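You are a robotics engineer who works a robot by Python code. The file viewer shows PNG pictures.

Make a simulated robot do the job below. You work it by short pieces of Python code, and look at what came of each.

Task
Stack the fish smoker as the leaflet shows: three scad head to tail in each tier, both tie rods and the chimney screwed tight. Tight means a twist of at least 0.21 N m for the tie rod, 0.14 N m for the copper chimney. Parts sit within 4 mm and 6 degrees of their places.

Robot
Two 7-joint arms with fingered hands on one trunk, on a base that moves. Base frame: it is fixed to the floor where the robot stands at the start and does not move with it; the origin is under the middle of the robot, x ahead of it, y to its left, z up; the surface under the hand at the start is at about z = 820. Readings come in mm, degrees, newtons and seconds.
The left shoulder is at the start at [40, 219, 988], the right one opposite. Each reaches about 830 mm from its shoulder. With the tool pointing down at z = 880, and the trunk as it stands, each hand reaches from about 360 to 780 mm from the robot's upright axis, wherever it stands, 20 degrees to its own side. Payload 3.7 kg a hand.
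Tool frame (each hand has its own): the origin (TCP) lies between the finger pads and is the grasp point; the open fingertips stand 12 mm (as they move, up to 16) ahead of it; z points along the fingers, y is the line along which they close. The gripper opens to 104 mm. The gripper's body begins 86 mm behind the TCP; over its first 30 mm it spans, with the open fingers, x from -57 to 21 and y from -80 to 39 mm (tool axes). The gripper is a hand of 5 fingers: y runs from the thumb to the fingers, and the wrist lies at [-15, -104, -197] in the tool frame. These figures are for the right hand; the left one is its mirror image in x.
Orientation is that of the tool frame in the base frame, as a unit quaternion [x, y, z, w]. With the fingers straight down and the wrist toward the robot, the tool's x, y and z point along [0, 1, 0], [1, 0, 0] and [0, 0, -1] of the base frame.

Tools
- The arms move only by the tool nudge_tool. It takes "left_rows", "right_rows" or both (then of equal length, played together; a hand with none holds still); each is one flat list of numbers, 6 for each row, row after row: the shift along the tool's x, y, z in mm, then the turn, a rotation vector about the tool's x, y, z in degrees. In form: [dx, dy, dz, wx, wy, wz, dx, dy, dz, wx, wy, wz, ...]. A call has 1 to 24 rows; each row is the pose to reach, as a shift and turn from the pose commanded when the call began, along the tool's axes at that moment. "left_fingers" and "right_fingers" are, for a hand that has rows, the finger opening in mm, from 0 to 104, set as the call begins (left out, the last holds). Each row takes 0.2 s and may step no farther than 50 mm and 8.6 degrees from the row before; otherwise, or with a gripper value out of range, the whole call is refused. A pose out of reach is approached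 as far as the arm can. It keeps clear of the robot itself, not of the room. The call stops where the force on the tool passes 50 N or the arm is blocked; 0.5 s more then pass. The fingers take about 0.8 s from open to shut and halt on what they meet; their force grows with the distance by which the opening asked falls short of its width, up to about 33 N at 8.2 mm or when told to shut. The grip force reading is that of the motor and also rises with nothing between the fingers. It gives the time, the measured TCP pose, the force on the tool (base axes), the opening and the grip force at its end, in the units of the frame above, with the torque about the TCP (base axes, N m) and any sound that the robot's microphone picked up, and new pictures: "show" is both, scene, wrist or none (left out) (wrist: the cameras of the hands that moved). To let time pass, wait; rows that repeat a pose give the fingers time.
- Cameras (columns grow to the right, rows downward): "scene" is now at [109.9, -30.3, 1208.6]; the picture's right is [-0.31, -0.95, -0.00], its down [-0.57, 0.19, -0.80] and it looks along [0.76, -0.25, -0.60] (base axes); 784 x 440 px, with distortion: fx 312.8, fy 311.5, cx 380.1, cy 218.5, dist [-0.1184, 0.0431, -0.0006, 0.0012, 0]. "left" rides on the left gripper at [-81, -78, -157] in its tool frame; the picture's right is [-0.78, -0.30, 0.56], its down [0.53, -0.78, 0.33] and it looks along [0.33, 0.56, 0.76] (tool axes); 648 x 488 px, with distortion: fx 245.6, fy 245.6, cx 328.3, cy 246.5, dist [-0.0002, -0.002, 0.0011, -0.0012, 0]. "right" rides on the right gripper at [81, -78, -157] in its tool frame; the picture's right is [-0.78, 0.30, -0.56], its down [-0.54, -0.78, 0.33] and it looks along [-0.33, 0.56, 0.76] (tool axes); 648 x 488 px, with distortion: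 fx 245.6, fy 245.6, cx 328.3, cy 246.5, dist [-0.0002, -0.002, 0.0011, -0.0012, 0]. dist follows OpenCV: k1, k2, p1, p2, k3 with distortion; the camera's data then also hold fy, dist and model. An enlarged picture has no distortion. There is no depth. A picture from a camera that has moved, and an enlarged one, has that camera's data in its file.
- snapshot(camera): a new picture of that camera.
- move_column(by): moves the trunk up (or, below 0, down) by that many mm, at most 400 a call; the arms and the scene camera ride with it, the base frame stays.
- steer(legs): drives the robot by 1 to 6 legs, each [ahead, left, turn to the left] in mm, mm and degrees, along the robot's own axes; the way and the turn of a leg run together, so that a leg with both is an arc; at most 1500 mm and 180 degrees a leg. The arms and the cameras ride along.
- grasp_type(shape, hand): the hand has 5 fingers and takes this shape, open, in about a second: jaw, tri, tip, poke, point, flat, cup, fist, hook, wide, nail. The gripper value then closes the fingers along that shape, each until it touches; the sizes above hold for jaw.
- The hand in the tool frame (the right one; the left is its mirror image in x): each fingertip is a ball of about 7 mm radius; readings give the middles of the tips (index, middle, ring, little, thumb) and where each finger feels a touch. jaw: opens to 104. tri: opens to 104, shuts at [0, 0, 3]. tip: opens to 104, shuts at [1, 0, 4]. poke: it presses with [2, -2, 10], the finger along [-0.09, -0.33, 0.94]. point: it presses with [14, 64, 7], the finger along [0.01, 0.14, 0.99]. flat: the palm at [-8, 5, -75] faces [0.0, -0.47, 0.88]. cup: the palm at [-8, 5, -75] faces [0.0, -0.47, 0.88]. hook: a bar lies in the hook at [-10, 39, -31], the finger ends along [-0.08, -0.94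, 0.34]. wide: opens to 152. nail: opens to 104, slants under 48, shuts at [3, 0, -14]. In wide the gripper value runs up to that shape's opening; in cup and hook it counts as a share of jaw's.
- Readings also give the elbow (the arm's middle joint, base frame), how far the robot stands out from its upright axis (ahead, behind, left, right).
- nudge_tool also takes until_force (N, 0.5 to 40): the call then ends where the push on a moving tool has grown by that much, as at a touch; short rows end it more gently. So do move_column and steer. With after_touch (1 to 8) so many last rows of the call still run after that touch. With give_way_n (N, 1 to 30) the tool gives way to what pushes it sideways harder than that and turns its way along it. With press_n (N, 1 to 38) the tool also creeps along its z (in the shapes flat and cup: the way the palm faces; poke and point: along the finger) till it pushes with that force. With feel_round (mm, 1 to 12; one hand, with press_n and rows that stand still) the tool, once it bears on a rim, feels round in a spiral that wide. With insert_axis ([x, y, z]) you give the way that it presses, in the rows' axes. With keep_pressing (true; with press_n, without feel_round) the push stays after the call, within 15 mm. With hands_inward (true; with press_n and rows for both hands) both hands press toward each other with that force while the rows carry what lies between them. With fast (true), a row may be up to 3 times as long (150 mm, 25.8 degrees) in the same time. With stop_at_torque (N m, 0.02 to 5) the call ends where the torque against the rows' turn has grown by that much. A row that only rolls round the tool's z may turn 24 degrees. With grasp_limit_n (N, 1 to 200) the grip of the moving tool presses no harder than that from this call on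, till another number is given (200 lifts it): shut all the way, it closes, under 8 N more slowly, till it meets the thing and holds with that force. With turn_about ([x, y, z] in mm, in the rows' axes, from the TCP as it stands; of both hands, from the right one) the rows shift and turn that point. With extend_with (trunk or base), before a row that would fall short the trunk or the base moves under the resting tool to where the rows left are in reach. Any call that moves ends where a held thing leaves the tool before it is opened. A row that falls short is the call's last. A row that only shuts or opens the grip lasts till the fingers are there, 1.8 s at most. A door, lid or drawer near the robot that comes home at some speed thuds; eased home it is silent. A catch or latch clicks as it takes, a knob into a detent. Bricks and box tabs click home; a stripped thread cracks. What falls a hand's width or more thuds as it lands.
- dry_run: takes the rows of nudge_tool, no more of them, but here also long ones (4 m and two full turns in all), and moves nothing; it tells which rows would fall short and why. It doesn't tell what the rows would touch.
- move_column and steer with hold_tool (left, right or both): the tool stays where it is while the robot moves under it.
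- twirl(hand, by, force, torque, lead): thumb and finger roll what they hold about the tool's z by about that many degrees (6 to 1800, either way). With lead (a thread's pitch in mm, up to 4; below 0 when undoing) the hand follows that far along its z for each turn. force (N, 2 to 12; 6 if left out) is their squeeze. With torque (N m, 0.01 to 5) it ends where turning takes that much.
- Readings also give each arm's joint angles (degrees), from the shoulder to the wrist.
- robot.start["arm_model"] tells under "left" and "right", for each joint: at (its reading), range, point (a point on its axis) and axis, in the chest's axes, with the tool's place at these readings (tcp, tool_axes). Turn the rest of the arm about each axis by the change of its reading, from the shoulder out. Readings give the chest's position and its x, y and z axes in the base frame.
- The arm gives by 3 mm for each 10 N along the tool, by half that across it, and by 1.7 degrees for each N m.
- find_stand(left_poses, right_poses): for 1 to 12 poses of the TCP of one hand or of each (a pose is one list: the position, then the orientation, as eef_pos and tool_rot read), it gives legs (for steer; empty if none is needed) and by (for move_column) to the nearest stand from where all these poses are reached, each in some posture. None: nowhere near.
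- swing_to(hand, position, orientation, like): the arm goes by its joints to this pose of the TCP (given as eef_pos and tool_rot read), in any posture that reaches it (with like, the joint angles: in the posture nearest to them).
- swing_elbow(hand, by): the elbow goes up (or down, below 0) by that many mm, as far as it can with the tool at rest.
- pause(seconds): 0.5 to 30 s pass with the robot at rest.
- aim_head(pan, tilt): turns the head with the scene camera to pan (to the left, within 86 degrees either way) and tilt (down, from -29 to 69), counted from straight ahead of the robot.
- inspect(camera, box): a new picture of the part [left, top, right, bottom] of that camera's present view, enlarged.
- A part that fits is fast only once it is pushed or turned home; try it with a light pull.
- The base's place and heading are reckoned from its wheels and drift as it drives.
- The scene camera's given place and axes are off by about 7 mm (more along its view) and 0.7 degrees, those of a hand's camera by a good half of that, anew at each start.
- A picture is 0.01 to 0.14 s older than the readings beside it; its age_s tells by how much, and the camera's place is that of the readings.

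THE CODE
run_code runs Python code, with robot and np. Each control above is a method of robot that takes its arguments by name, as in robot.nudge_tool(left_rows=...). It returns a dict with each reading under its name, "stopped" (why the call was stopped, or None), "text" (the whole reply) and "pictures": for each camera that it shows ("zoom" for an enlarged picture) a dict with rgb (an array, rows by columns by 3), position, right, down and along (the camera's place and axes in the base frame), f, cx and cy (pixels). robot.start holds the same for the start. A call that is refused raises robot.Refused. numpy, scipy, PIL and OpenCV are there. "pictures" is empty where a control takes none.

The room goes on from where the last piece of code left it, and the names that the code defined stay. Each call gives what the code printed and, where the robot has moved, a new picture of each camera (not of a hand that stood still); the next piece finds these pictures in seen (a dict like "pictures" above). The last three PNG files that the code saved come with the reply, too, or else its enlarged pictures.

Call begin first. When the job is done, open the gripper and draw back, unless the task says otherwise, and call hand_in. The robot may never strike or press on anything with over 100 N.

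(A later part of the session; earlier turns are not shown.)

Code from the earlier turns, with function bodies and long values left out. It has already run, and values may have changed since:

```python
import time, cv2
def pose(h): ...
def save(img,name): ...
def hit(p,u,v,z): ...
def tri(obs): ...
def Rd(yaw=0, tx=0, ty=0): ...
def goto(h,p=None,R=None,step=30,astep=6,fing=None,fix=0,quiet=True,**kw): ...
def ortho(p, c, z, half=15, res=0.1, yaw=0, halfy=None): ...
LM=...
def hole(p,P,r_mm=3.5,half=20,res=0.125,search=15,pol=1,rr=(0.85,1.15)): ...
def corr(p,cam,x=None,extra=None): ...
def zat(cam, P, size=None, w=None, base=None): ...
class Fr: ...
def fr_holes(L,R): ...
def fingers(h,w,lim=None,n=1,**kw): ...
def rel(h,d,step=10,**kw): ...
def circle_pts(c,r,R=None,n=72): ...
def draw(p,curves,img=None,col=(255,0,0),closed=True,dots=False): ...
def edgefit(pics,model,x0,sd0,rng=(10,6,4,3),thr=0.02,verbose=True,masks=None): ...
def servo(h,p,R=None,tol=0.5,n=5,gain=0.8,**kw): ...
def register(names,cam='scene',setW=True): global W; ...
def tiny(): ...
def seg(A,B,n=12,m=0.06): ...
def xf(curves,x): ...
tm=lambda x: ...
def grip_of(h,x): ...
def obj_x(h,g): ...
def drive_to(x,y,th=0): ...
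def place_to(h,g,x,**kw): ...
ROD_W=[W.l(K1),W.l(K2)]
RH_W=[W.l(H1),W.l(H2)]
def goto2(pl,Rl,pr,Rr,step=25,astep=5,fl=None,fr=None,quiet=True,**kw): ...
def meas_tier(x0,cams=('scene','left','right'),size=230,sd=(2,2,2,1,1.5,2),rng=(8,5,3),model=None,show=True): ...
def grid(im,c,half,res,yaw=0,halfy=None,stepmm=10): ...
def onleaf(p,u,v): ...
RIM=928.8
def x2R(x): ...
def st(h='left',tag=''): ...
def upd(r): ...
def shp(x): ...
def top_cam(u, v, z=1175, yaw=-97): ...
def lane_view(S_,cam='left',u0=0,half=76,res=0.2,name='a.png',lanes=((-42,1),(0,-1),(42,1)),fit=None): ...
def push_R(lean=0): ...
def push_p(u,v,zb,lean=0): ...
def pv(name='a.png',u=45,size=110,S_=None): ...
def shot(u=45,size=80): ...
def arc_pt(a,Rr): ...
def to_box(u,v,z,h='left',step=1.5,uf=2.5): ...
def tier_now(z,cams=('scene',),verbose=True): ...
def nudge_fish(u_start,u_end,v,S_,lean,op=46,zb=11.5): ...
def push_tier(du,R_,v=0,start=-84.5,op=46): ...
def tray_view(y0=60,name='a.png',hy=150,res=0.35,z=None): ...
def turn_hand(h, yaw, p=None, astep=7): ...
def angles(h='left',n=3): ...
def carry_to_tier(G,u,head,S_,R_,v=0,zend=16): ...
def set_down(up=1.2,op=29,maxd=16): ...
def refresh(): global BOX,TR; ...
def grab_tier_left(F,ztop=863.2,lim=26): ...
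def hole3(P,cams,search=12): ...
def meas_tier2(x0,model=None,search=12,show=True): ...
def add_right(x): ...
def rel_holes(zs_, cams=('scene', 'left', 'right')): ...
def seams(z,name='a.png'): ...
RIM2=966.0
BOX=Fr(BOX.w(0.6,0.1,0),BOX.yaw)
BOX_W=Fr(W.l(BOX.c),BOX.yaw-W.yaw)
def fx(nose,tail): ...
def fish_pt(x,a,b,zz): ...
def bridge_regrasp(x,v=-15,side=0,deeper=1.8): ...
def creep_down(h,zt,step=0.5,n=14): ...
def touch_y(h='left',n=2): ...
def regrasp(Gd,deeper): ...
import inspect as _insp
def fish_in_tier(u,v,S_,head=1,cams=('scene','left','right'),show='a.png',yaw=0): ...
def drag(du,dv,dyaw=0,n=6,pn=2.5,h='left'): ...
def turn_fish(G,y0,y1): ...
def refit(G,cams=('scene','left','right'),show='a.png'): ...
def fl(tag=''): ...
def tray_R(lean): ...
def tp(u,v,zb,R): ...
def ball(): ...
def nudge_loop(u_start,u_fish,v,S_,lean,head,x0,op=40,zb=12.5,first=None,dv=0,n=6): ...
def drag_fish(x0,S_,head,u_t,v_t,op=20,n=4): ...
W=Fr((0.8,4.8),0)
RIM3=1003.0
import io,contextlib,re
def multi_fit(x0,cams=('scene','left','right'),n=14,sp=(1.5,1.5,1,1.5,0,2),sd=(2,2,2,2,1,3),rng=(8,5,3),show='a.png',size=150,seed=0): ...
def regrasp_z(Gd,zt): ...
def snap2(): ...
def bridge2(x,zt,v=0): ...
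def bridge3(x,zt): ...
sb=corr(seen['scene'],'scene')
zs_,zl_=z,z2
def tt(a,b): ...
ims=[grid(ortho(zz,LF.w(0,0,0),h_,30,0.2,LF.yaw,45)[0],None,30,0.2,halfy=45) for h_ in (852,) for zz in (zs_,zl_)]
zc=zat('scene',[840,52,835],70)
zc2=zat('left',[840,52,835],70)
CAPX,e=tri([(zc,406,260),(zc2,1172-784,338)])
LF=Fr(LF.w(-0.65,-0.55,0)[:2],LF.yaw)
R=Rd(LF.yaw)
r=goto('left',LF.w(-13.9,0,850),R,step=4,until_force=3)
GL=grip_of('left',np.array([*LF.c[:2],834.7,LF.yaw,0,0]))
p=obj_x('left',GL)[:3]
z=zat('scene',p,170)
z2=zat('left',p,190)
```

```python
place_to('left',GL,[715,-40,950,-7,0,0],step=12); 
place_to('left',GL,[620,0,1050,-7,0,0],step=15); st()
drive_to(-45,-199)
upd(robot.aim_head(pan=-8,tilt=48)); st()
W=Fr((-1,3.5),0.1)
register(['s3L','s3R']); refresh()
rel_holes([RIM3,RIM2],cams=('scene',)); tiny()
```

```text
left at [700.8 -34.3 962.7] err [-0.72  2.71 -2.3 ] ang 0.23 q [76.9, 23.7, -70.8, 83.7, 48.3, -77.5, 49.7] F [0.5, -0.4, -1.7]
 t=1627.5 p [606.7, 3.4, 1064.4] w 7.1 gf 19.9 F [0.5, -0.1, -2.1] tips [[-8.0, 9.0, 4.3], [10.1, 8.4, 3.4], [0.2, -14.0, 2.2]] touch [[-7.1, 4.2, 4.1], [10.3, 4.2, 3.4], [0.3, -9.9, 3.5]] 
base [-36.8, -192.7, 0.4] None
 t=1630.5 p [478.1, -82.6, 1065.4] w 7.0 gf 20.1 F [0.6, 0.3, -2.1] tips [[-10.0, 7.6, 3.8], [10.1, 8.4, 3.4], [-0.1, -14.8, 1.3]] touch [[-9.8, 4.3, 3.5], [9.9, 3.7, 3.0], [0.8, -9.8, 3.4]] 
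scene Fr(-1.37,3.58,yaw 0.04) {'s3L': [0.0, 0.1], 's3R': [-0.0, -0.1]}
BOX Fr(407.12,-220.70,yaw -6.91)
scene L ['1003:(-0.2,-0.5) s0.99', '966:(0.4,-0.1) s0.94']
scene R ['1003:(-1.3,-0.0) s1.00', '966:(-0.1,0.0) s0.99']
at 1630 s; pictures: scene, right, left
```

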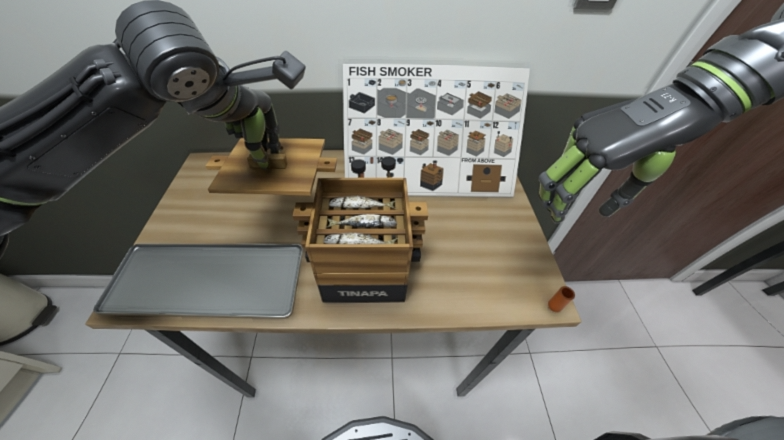

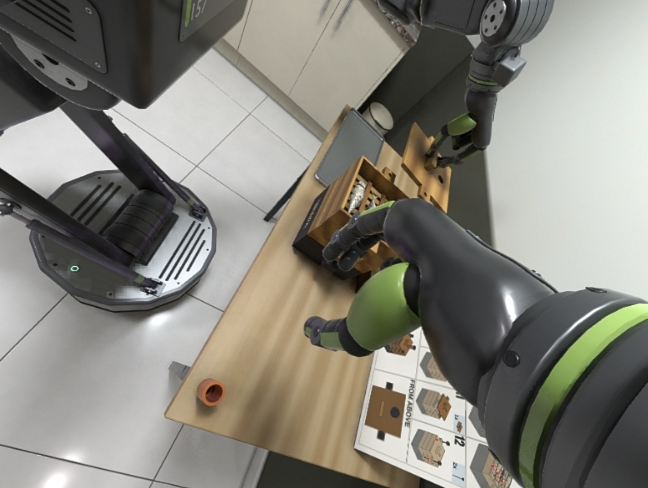

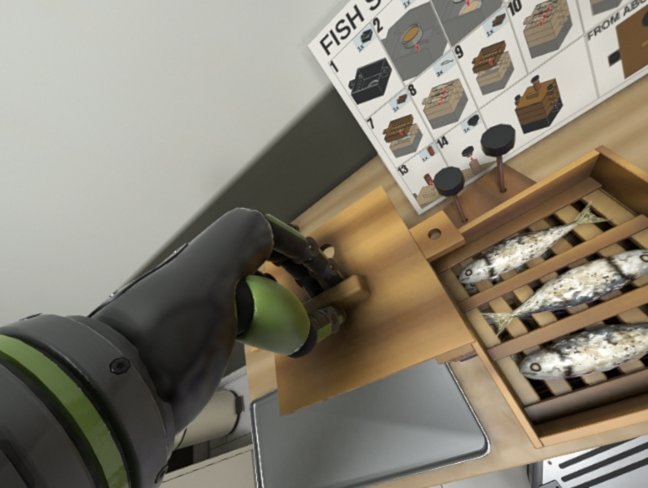

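```python
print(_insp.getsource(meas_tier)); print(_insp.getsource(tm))
def lidm(x):
    C=[seg((75,-77,0),(75,77,0),14),seg((-75,-77,0),(-75,77,0),14)]
    for s in (1,-1):
        C+=[seg((-75,s*77,0),(-16,s*77,0),7),seg((16,s*77,0),(75,s*77,0),7),circle_pts((0,s*91.8,0),4.5,n=20)]
    return xf(C,x)
LIDZ=RIM3+8.3
place_to('left',GL,[*BOX.w(0,0,LIDZ+26),BOX.yaw,0,0],step=12); st()
goto('right',BOX.w(40,-210,1100),Rd(83))
upd(robot.pause(seconds=0.5))
x,zs=meas_tier2(obj_x('left',GL),model=lidm,search=12); print(x)
```

```text
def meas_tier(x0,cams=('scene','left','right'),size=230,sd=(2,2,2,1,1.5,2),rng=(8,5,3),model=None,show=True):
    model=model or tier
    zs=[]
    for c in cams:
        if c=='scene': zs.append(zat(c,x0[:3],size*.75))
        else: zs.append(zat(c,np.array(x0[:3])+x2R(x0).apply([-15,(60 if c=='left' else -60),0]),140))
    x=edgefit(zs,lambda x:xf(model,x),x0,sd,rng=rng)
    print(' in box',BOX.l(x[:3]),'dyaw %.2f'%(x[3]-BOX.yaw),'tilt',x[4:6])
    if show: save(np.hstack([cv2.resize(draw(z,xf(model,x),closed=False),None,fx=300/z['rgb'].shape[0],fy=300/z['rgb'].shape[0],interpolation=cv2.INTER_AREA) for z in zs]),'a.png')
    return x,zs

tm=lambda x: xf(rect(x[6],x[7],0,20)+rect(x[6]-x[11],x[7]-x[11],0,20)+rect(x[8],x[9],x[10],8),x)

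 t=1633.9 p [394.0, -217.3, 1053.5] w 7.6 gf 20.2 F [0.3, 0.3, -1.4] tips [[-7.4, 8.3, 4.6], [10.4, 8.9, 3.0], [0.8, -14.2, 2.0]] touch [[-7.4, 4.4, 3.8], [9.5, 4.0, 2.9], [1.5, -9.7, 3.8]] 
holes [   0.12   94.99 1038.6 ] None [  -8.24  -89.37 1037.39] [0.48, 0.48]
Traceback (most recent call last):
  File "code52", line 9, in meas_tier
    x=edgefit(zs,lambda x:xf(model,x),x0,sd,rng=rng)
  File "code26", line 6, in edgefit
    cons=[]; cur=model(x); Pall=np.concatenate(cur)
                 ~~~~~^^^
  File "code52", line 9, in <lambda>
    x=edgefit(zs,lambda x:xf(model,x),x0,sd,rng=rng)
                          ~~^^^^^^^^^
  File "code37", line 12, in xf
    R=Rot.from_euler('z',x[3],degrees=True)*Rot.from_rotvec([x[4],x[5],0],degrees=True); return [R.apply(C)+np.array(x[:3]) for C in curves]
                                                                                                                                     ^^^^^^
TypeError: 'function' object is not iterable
at 1636 s; pictures: scene, right, left, 2894_zoom.png, 2896_zoom.png, 2898_zoom.png
```

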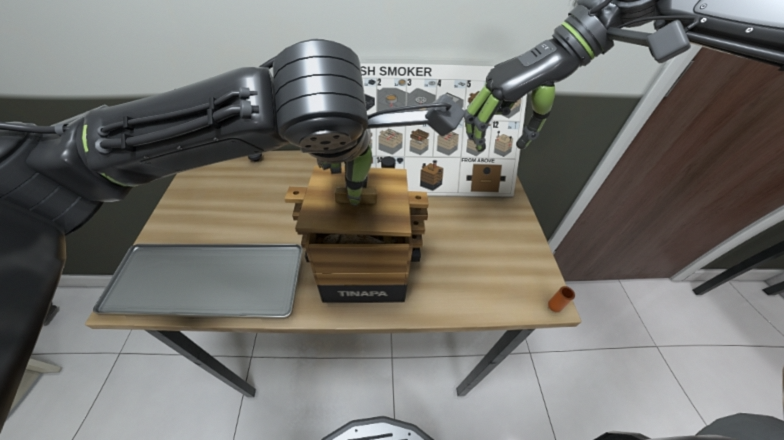

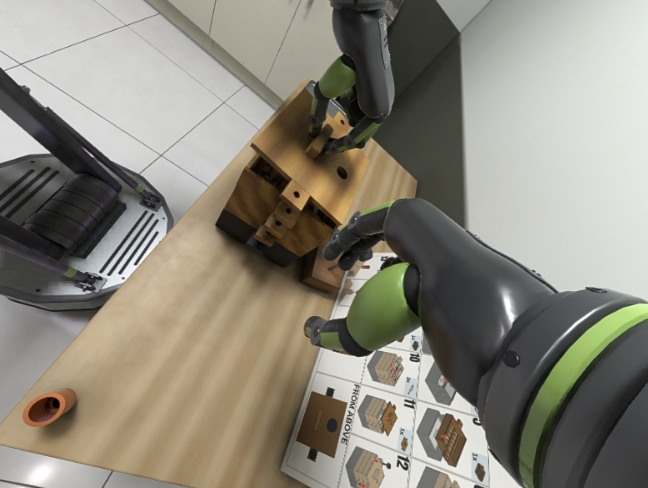

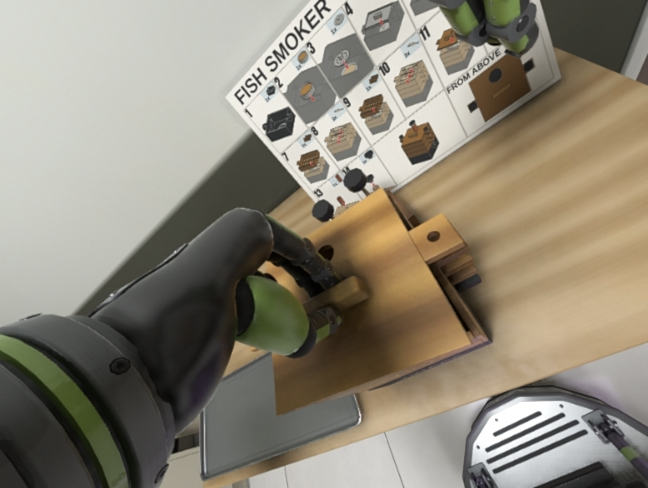

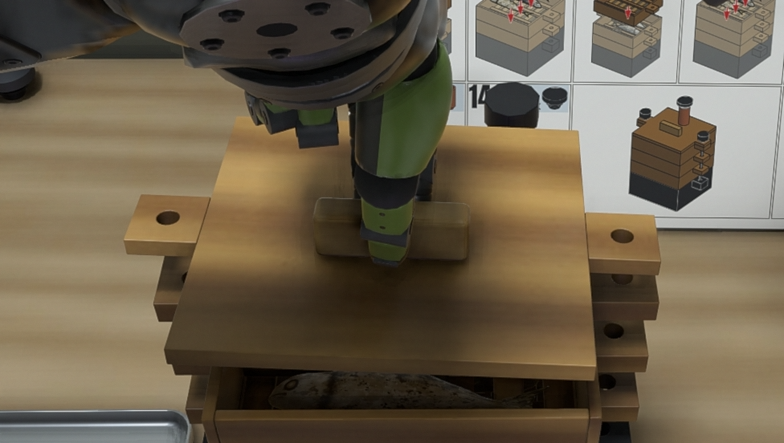

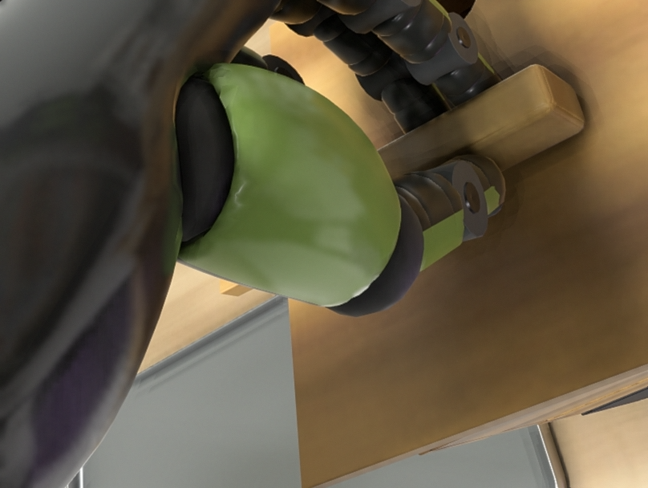

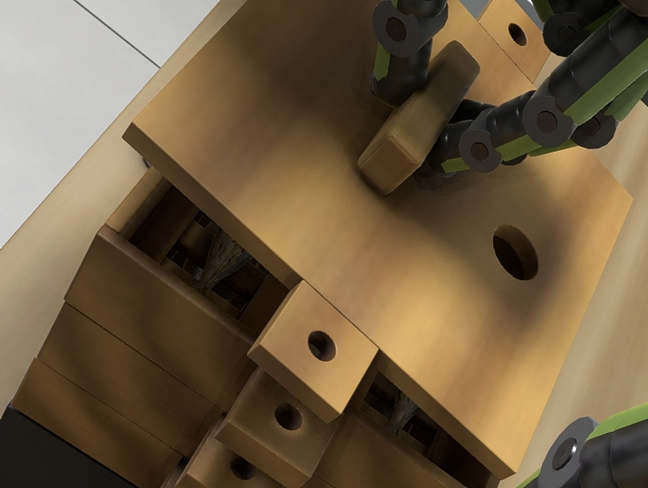

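```python
LIDM=[seg((75,-77,0),(75,77,0),14),seg((-75,-77,0),(-75,77,0),14),circle_pts((40,0,0),10.4,n=24)]
for s in (1,-1): LIDM+=[seg((-75,s*77,0),(-16,s*77,0),7),seg((16,s*77,0),(75,s*77,0),7),circle_pts((0,s*91.8,0),4.5,n=20)]
def meas_lid(x0,search=12,show=True,cams=('scene','left','right')):
    x0=np.array(x0,float); R=x2R(x0)
    L,eL=hole3(x0[:3]+R.apply([0,91.8,0]),[c for c in ('scene','right') if c in cams],search); Rr,eR=hole3(x0[:3]+R.apply([0,-91.8,0]),cams,search)
    print('holes',BOX.l(L),eL,BOX.l(Rr),eR)
    d=L-Rr; x1=np.r_[(L+Rr)/2,np.degrees(np.arctan2(d[1],d[0]))-90,np.degrees(np.arcsin(d[2]/np.linalg.norm(d))),x0[5]]
    zs=[zat(c,x1[:3]+(0 if c=='scene' else x2R(x1).apply([0,-25,0])),172 if c=='scene' else 190) for c in cams]
    x=edgefit(zs,lambda x:xf(LIDM,x),x1,(1,1,1,.5,.5,2),rng=(10,6,3))
    print(' in box',BOX.l(x[:3]),'dyaw %.2f'%(x[3]-BOX.yaw),'tilt',x[4:6])
    if show: save(np.hstack([cv2.resize(draw(z,xf(LIDM,x),closed=False),None,fx=330/z['rgb'].shape[0],fy=330/z['rgb'].shape[0],interpolation=cv2.INTER_AREA) for z in zs]),'a.png')
    return x
x=meas_lid([*BOX.w(-4,2.8,1038),BOX.yaw-2.6,0.3,0],show=False); GL=grip_of('left',x)
place_to('left',GL,[*BOX.w(-0.5,-0.2,LIDZ+14),BOX.yaw-0.2,0,0],step=3,astep=1)
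x=meas_lid(obj_x('left',GL)); GL=grip_of('left',x)
```

```text
holes [  -0.86   94.7  1040.07] [0.41, 0.41] [  -8.02  -88.45 1035.59] [0.98, 1.12, 0.86]
fit [ 402.83 -217.08 1037.19   -9.12    1.59    0.66] inl 109/360
 in box [  -4.7     3.07 1037.19] dyaw -2.21 tilt [1.59 0.66]
holes [  -1.1    92.09 1026.94] [0.47, 0.47] [  -0.7   -91.75 1026.64] [1.62, 1.84, 0.88]
fit [ 406.39 -219.89 1026.9    -6.83    0.06    4.75] inl 146/360
 in box [  -0.82    0.72 1026.9 ] dyaw 0.08 tilt [0.06 4.75]
at 1638 s; pictures: scene, left, a.png
```

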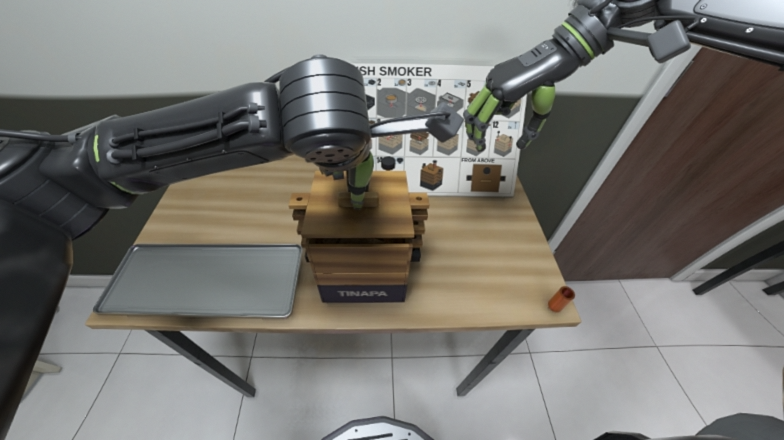

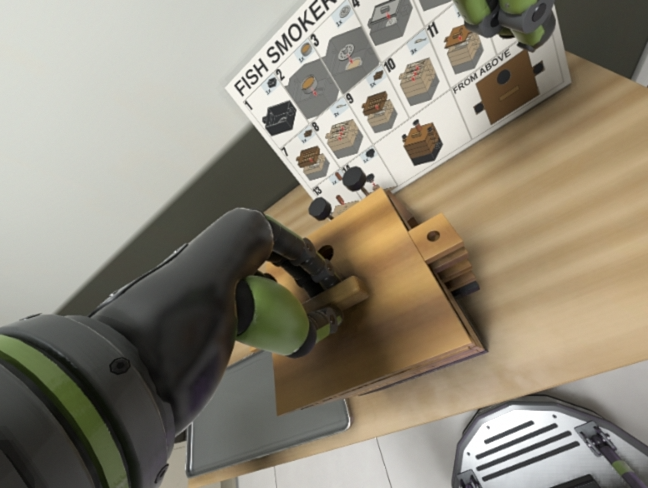

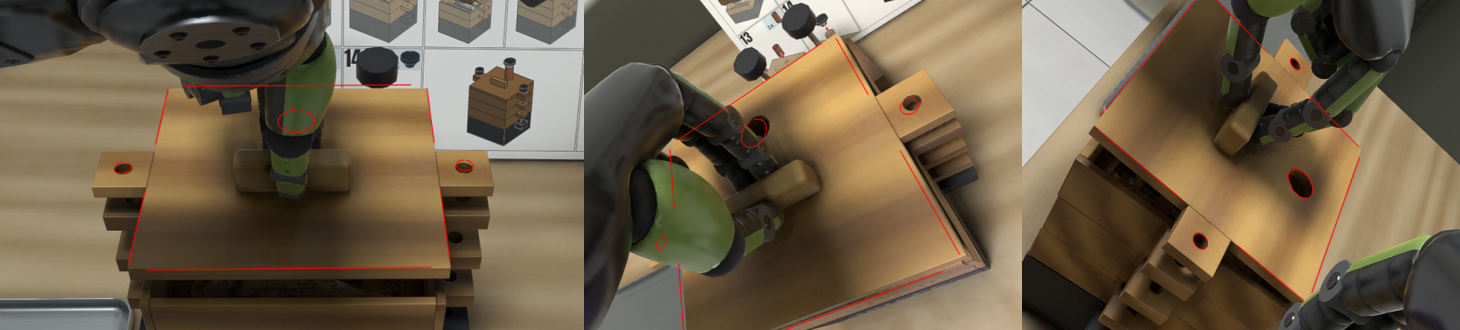

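```python
x[5]=5.2; GL=grip_of('left',x)
place_to('left',GL,[*BOX.w(-0.6,-0.2,LIDZ+14),BOX.yaw-0.2,0,0],step=3,astep=1)
upd(robot.pause(seconds=0.5)); st()
x=meas_lid(obj_x('left',GL),cams=('scene','right')); GL=grip_of('left',x)
rel_holes([x[2],RIM3,RIM2],cams=('scene','right'))
```

```text
t=1640.5 p [395.5, -220.4, 1037.8] w 7.2 gf 19.7 F [-0.01, 0.39, -1.47] tips [[-6.9, 8.5, 4.2], [10.4, 9.0, 3.4], [2.0, -13.7, 2.2]] touch [[-7.0, 3.3, 4.3], [9.9, 5.6, 3.2], [1.4, -10.1, 3.8]] 
holes [  -1.75   91.33 1024.34] [0.49, 0.49] [   1.58  -90.85 1023.76] None
fit [ 406.94 -220.43 1024.24   -5.97    0.04   -0.17] inl 137/240
 in box [  -0.22    0.25 1024.24] dyaw 0.95 tilt [ 0.04 -0.17]
scene L ['1024:(-2.3,-0.7) s0.97', '1003:-', '966:-']
scene R ['1024:(-0.6,0.6) s0.71', '1003:-', '966:(0.1,0.1) s0.99']
right R ['1024:(1.5,0.6) s0.99', '1003:-', '966:(0.3,1.4) s0.76']
at 1641 s; pictures: scene, left, a.png
```

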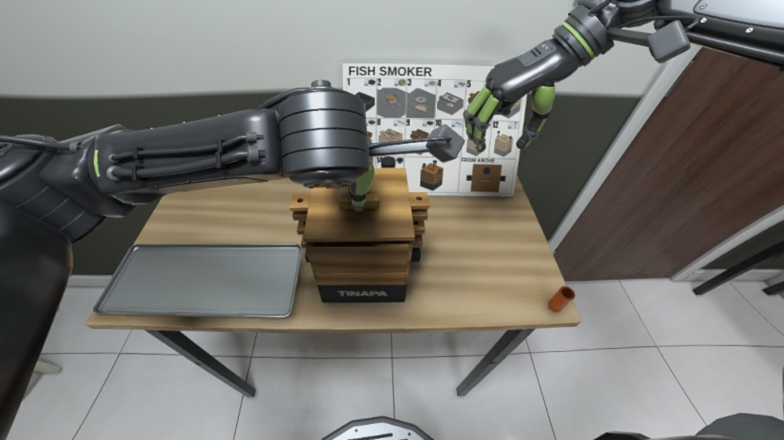

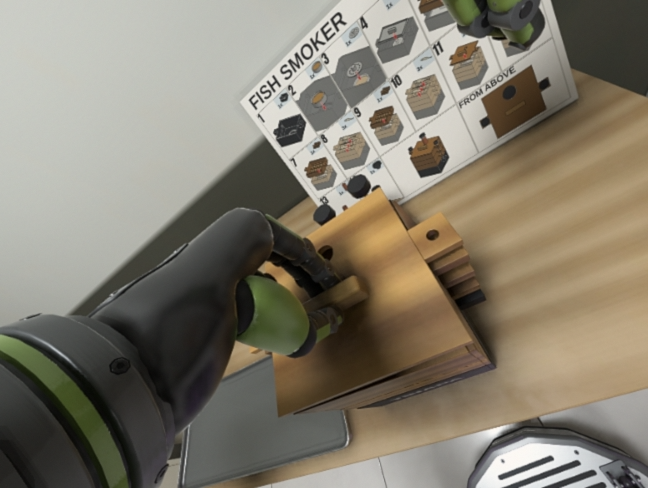

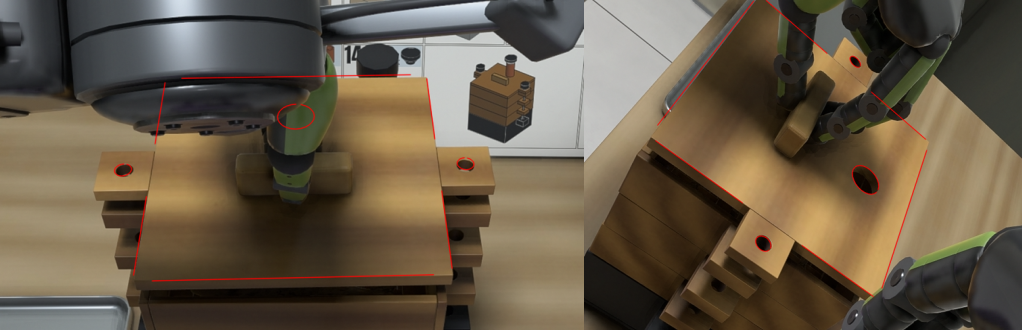

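```python
place_to('left',GL,[*BOX.w(-0.5,-0.2,LIDZ+9),BOX.yaw-0.3,0,0],step=2,astep=0.6,until_force=3)
upd(robot.pause(seconds=0.5)); st()
x=meas_lid(obj_x('left',GL),cams=('scene','right'),search=6); GL=grip_of('left',x)
rel_holes([x[2],RIM2],cams=('scene','right'))
```

```text
t=1642.5 p [395.7, -221.5, 1036.6] w 7.2 gf 20.1 F [0.31, -0.03, -1.62] tips [[-6.9, 8.5, 4.2], [10.4, 9.0, 3.4], [2.0, -13.7, 2.2]] touch [[-7.0, 3.7, 4.1], [9.8, 5.1, 2.8], [0.3, -9.9, 2.4]] 
holes [   0.58   90.25 1020.79] [0.5, 0.5] [  -0.97  -92.37 1020.83] [0.74, 0.74]
fit [ 406.79 -221.64 1021.14   -7.4    -0.22   -0.31] inl 122/240
 in box [  -0.22   -0.98 1021.14] dyaw -0.49 tilt [-0.22 -0.31]
scene L ['1021:(-0.5,-2.0) s1.00', '966:(0.6,0.6) s0.54']
scene R ['1021:(-2.1,-0.8) s1.00', '966:(-0.0,0.1) s0.99']
right R ['1021:(-0.5,-0.1) s1.00', '966:(0.2,1.5) s0.78']
at 1643 s; pictures: scene, left, a.png
```

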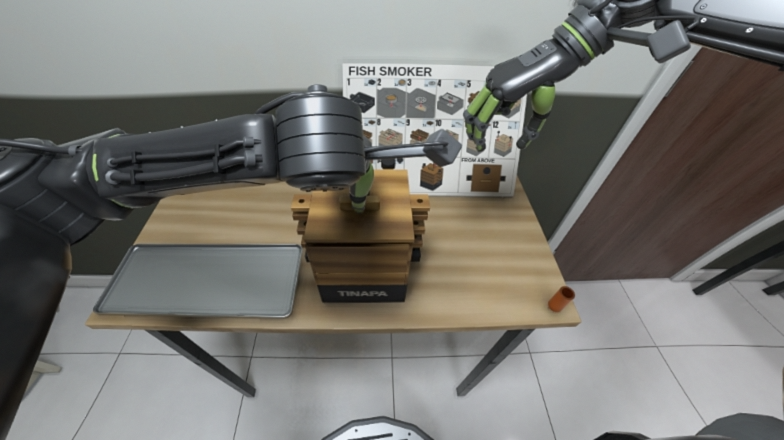

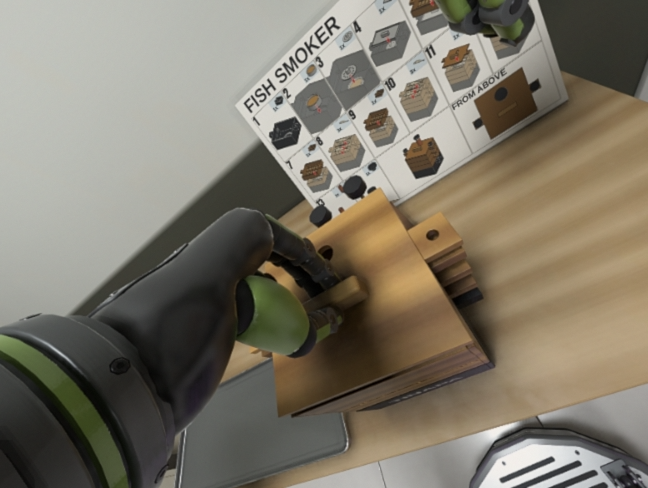

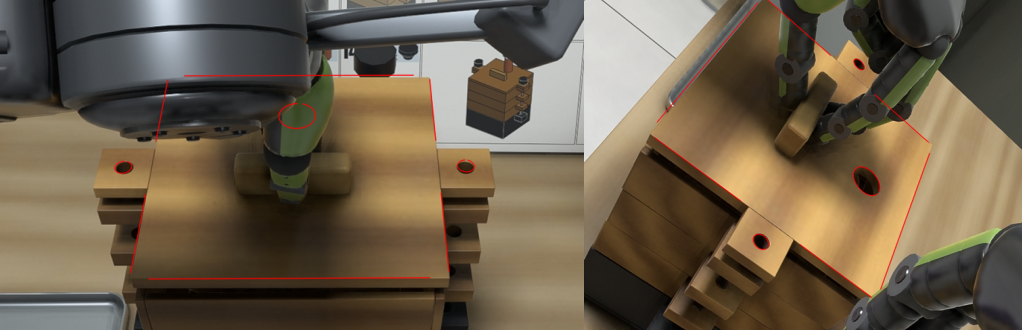

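```python
r=rel('left',BOX.R.apply([0,0.9,-12]),step=1.2,until_force=3.5); upd(robot.pause(seconds=0.5)); st()
x=meas_lid(obj_x('left',GL),cams=('scene','right'),search=6,show=False)
rel_holes([x[2],RIM2],cams=('scene','right'))
z1=zat('scene',BOX.w(-75,0,RIM3),60); z2=zat('right',BOX.w(-20,-77,RIM3),110); save(np.hstack([z1['rgb'][:436],z2['rgb'][:436]]),'a.png')
```

```text
STOP stopped in row 12 (left hand): the force on the tool changed by as much as was asked; the commanded pose now lies on the row's line, as far along as the tool got
 t=1646.0 p [393.6, -221.1, 1026.1] w 7.2 gf 20.1 F [0.25, -0.08, -0.08] tips [[-6.9, 8.5, 4.2], [10.4, 9.0, 3.4], [0.5, -13.7, 1.7]] touch [[-6.6, 3.8, 4.1], [10.1, 4.9, 3.1], [1.0, -9.0, 2.4]] 
holes [  -0.98   90.78 1012.09] [0.46, 0.46] [  -1.62  -91.8  1012.04] [0.67, 0.67]
fit [ 405.76 -220.96 1012.4    -7.1    -0.21   -0.16] inl 125/240
 in box [  -1.33   -0.43 1012.4 ] dyaw -0.18 tilt [-0.21 -0.16]
scene L ['1012:(-1.9,-1.5) s0.99', '966:(0.4,0.1) s0.74']
scene R ['1012:(-2.8,-0.2) s0.99', '966:(-0.1,0.1) s0.99']
right R ['1012:(-1.2,0.3) s1.00', '966:(0.2,1.2) s0.73']
at 1646 s; pictures: scene, left, a.png
```

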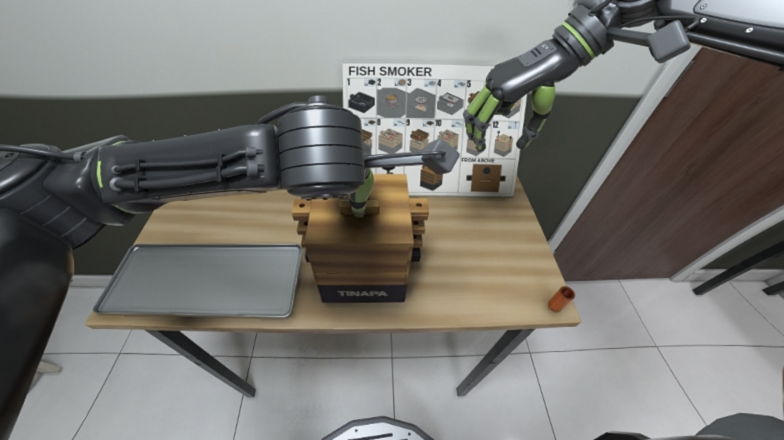

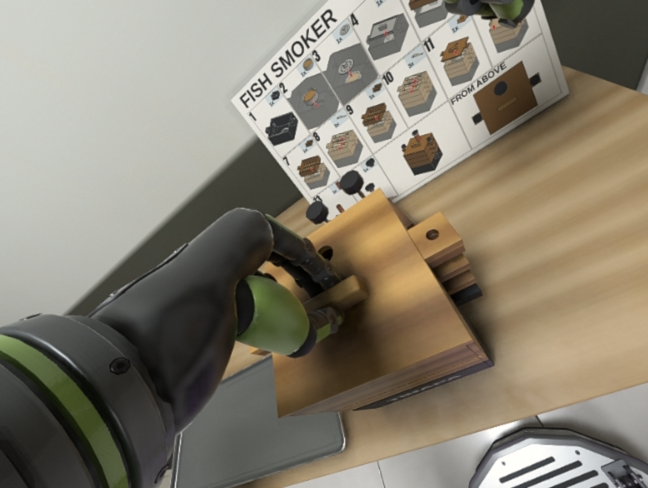

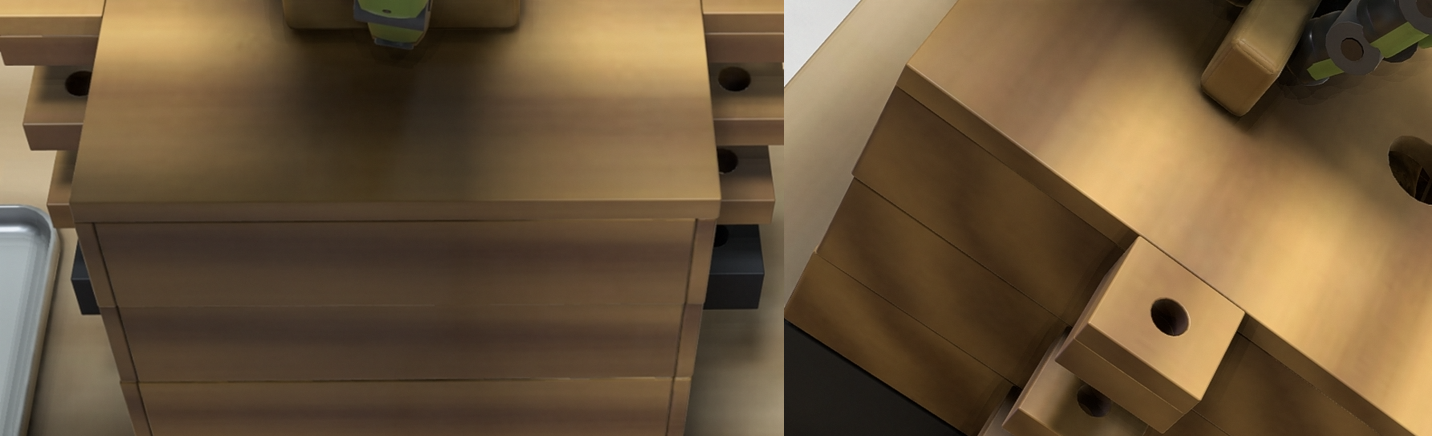

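```python
p0=pose('left')[0]
r=rel('left',BOX.R.apply([1.2,0.4,0]),step=0.6,until_force=2.5); upd(robot.pause(seconds=0.5)); st(); print(BOX.R.inv().apply(pose('left')[0]-p0))
rel_holes([1012.0,RIM2,RIM],cams=('scene','right'));tiny()
```

```text
t=1647.7 p [396.3, -221.8, 1026.4] w 7.2 gf 20.1 F [-0.9, 0.14, 0.18] tips [[-6.9, 8.5, 4.2], [10.4, 9.0, 3.4], [0.5, -13.7, 1.7]] touch [[-7.0, 3.8, 4.5], [11.0, 4.7, 2.1], [0.9, -10.2, 2.9]] 
[ 2.76 -0.37  0.3 ]
scene L ['1012:(-0.5,-1.2) s0.99', '966:(0.5,0.1) s0.72', '929:-']
scene R ['1012:(-1.5,-0.1) s0.99', '966:(0.0,0.1) s0.99', '929:(-0.2,-0.2) s0.66']
right R ['1012:(-0.1,0.7) s0.99', '966:(0.2,1.3) s0.73', '929:(-1.9,-0.9) s0.53']
at 1648 s; pictures: scene
```

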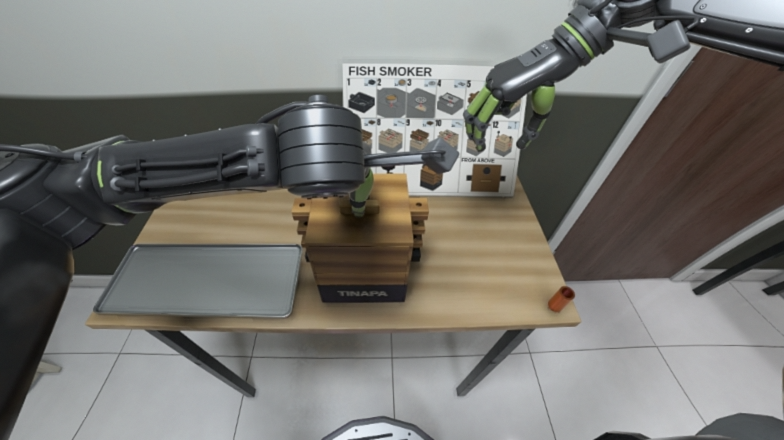

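```python
fingers('left',36); rel('left',[0,0,25],step=5,until_force=3); rel('left',[0,0,45],step=15)
LIDZ=1011.8
def cam_over(h,P,yaw,tilt=None):
    R=Rd(yaw) if tilt is None else tilt; c=np.array([-81 if h=='left' else 81,-78,-157]); goto(h,np.array(P)-R.apply(c),R); servo(h,np.array(P)-R.apply(c),R,tol=1,n=3); upd(robot.pause(seconds=0.5))
goto('right',BOX.w(0,-280,1110),Rd(83))
cam_over('left',BOX.w(0,91.5,1240),-97)
zL=zat('left',BOX.w(0,91.8,LIDZ),30); print(BOX.l(zL['position']),zL['rgb'].shape,zL['f'])
goto('left',BOX.w(60,160,1100),Rd(-97))
cam_over('right',BOX.w(0,-91.8,1240),83)
zR=zat('right',BOX.w(0,-91.8,LIDZ),30); print(BOX.l(zR['position']))
def gam(im,g=0.5): return (255*(im/255.)**g).astype(np.uint8)
save(np.hstack([gam(ortho(z_,BOX.w(0,s*91.8,0),LIDZ,10,0.04,BOX.yaw)[0]) for z_,s in ((zL,1),(zR,-1))]),'a.png')
```

```text
left w 37.1 gf 0.2 F [0.3, -0.3, 0.5] p [395.6, -221.7, 1025.7] tips [[-7.6, 25.4, 3.7], [9.4, 24.7, 4.5], [25.5, -6.1, -56.4], [36.9, -7.0, -63.4], [0.1, -27.5, 3.4]] [] None
left servo n=2 err [ 0.37 -0.55  0.5 ] ang 0.28
[  -5.32   91.26 1243.19] (488, 648, 3) 1457.4
right servo n=2 err [0.22 0.28 0.1 ] ang 0.65
[  -2.96  -94.39 1244.87]
at 1667 s; pictures: scene, right, left, a.png
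```

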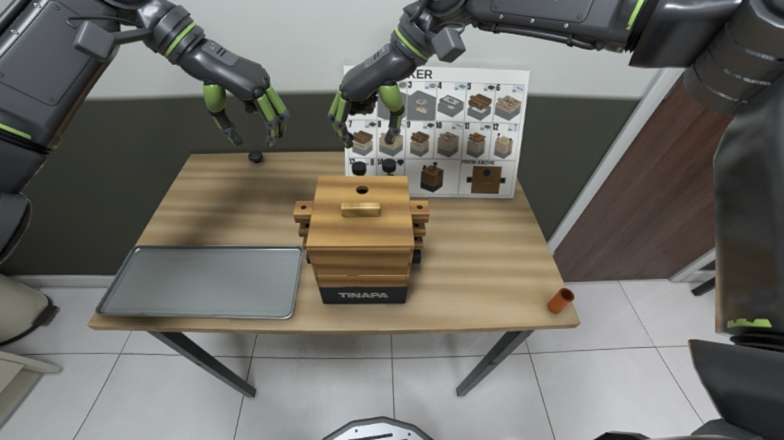

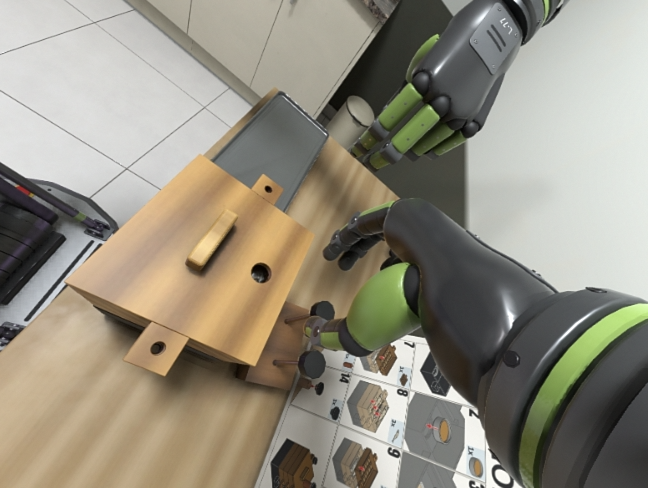

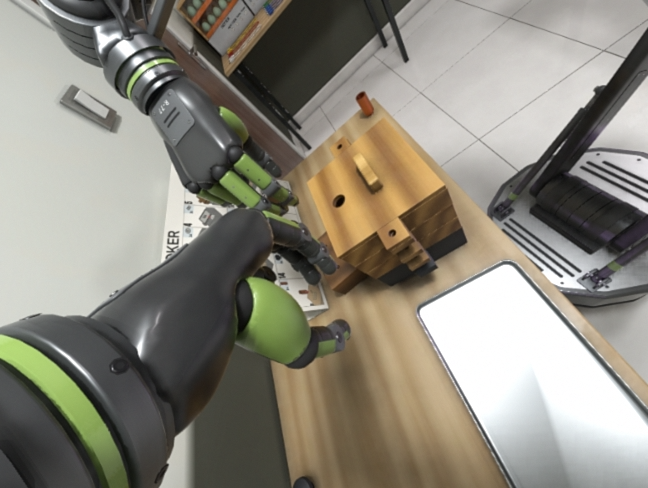

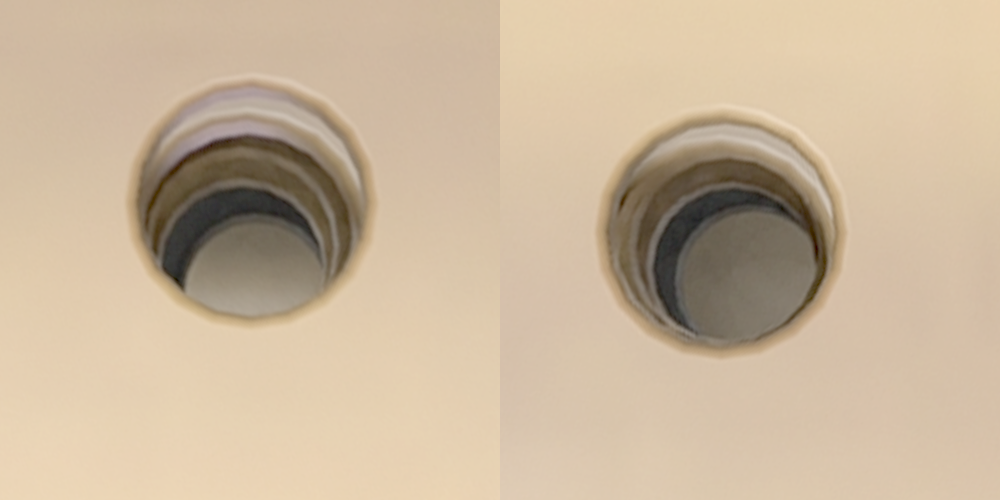

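```python
print(ROD_W,RH_W)
rods=[W.w(r) for r in ROD_W]; print(rods)
zr=zat('right',np.mean(rods,0)+[0,0,-35],150); zl=zat('left',np.mean(rods,0)+[0,0,-35],150); zs_=zat('scene',np.mean(rods,0),60)
save(np.hstack([zl['rgb'],zr['rgb']]),'a.png'); save(zs_['rgb'],'b.png')
```

```text
[array([ 544.34, -232.53,  982.85]), array([ 546.8 , -291.7 ,  981.56])] [array([ 541.94, -234.35,  876.82]), array([ 545.32, -294.79,  874.46])]
[array([ 543.12, -228.6 ,  982.85]), array([ 545.62, -287.77,  981.56])]
at 1667 s; pictures: a.png, b.png
```

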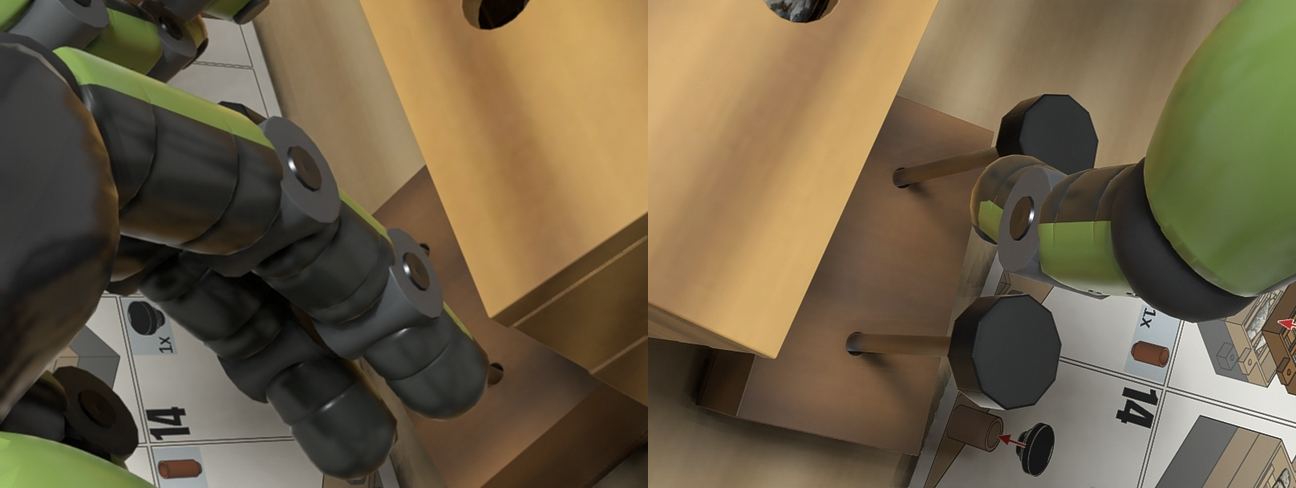

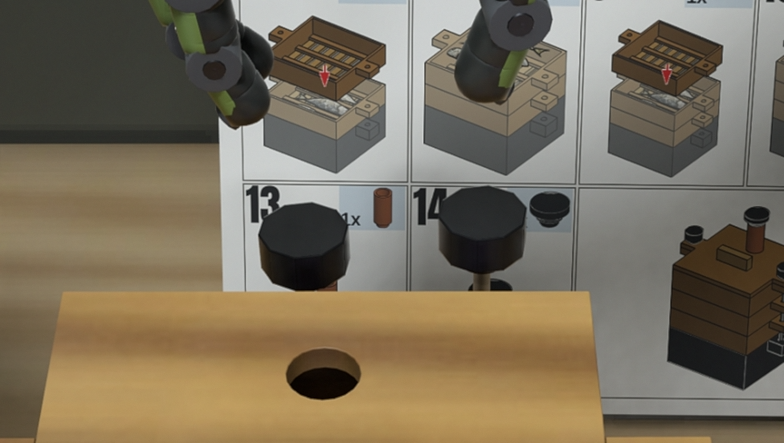

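```python
goto('right',BOX.w(70,-190,1090),Rd(40))
goto('left',BOX.w(100,120,1080),Rd(-50)); upd(robot.pause(seconds=0.5))
c=np.mean(rods,0)+[0,0,-50]
zr=zat('right',c,150); zl=zat('left',c,150); zs_=zat('scene',np.mean(rods,0),60)
save(np.hstack([zl['rgb'],zr['rgb']]),'a.png')
```

```text
left at [ 522.9 -114.  1077.7] err [ 2.06 -0.39 -2.3 ] ang 0.34 q [86.5, 31.1, -64.9, 84.7, 83.4, -76.0, 1.2] F [-0.1, 0.9, 0.0]
at 1673 s; pictures: scene, right, left, a.png
```

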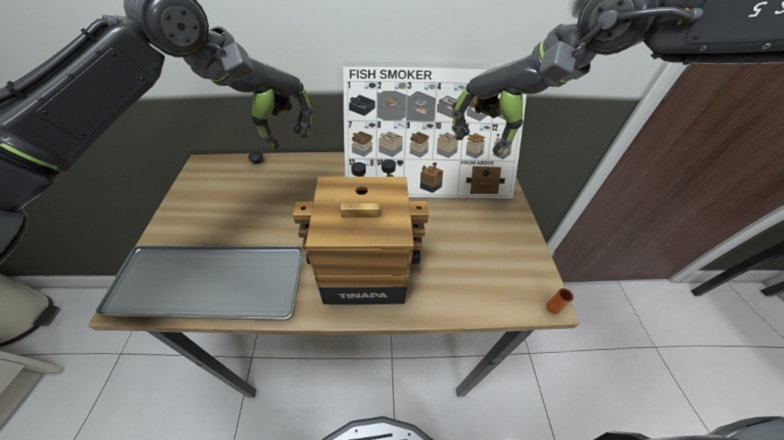

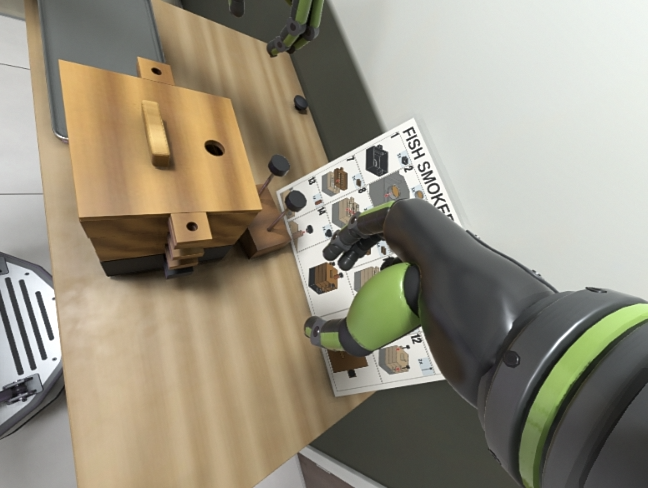

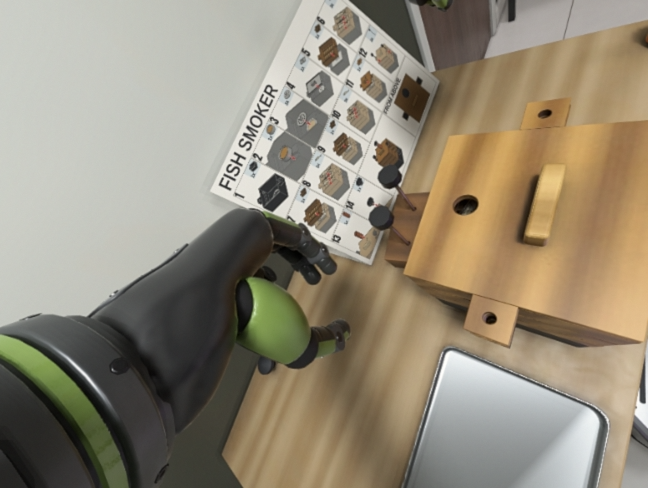

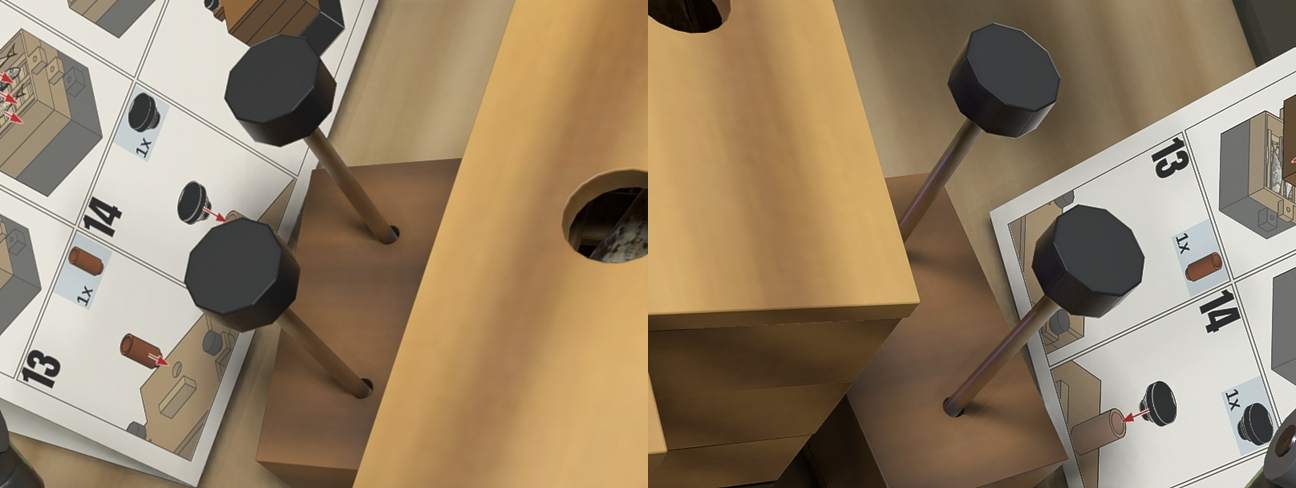

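```python
K1,e1=tri([(zl,233,267),(zr,364,67),(zs_,304,231)]); K2,e2=tri([(zl,272,79),(zr,448,250),(zs_,482,213)]); H2,e3=tri([(zl,390,235),(zr,306,407)]); H1=hit(zl,364,388,H2[2])
print(K1,e1,K2,e2,H1,H2,e3)
save(np.hstack([grid(gam(ortho(z_,K,K[2],22,0.125,0)[0],.6),None,22,0.125) for K in (K1,K2) for z_ in (zl,zr)]),'a.png')
def knob(x):
    a=np.radians(np.arange(11)*36); V=np.c_[x[6]*np.cos(a),x[6]*np.sin(a),0*a]
    return xf([seg(V[i],V[i+1],4,.15) for i in range(10)],x)
KX=[]
for K in (K1,K2):
    best=None
    for ph in range(0,36,6):
        b=io.StringIO()
        with contextlib.redirect_stdout(b): x=edgefit([zl,zr,zs_],knob,np.r_[K,ph,0,0,16],(1,1,1,6,.7,.7,1),rng=(6,4,3),thr=0.01)
        s=int(re.findall(r'inl (\d+)',b.getvalue())[-1])
        if best is None or s>best[0]: best=(s,x)
    print(best); KX.append(best[1])
save(np.hstack([draw(z_,knob(KX[0])+knob(KX[1]),closed=False) for z_ in (zl,zr)]),'b.png')
```

```text
[ 548.16 -228.5   980.61] [0.66, 1.38, 0.85] [ 549.53 -288.22  980.64] [0.51, 1.04, 0.63] [ 544.63 -230.95  873.13] [ 547.68 -290.77  873.13] [1.3, 1.3]
(76, array([ 547.99, -228.81,  980.54,   19.56,    0.14,    0.12,   14.88]))
(70, array([ 549.66, -288.42,  980.29,   16.23,    0.09,    0.21,   15.01]))
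at 1673 s; pictures: a.png, b.png
```

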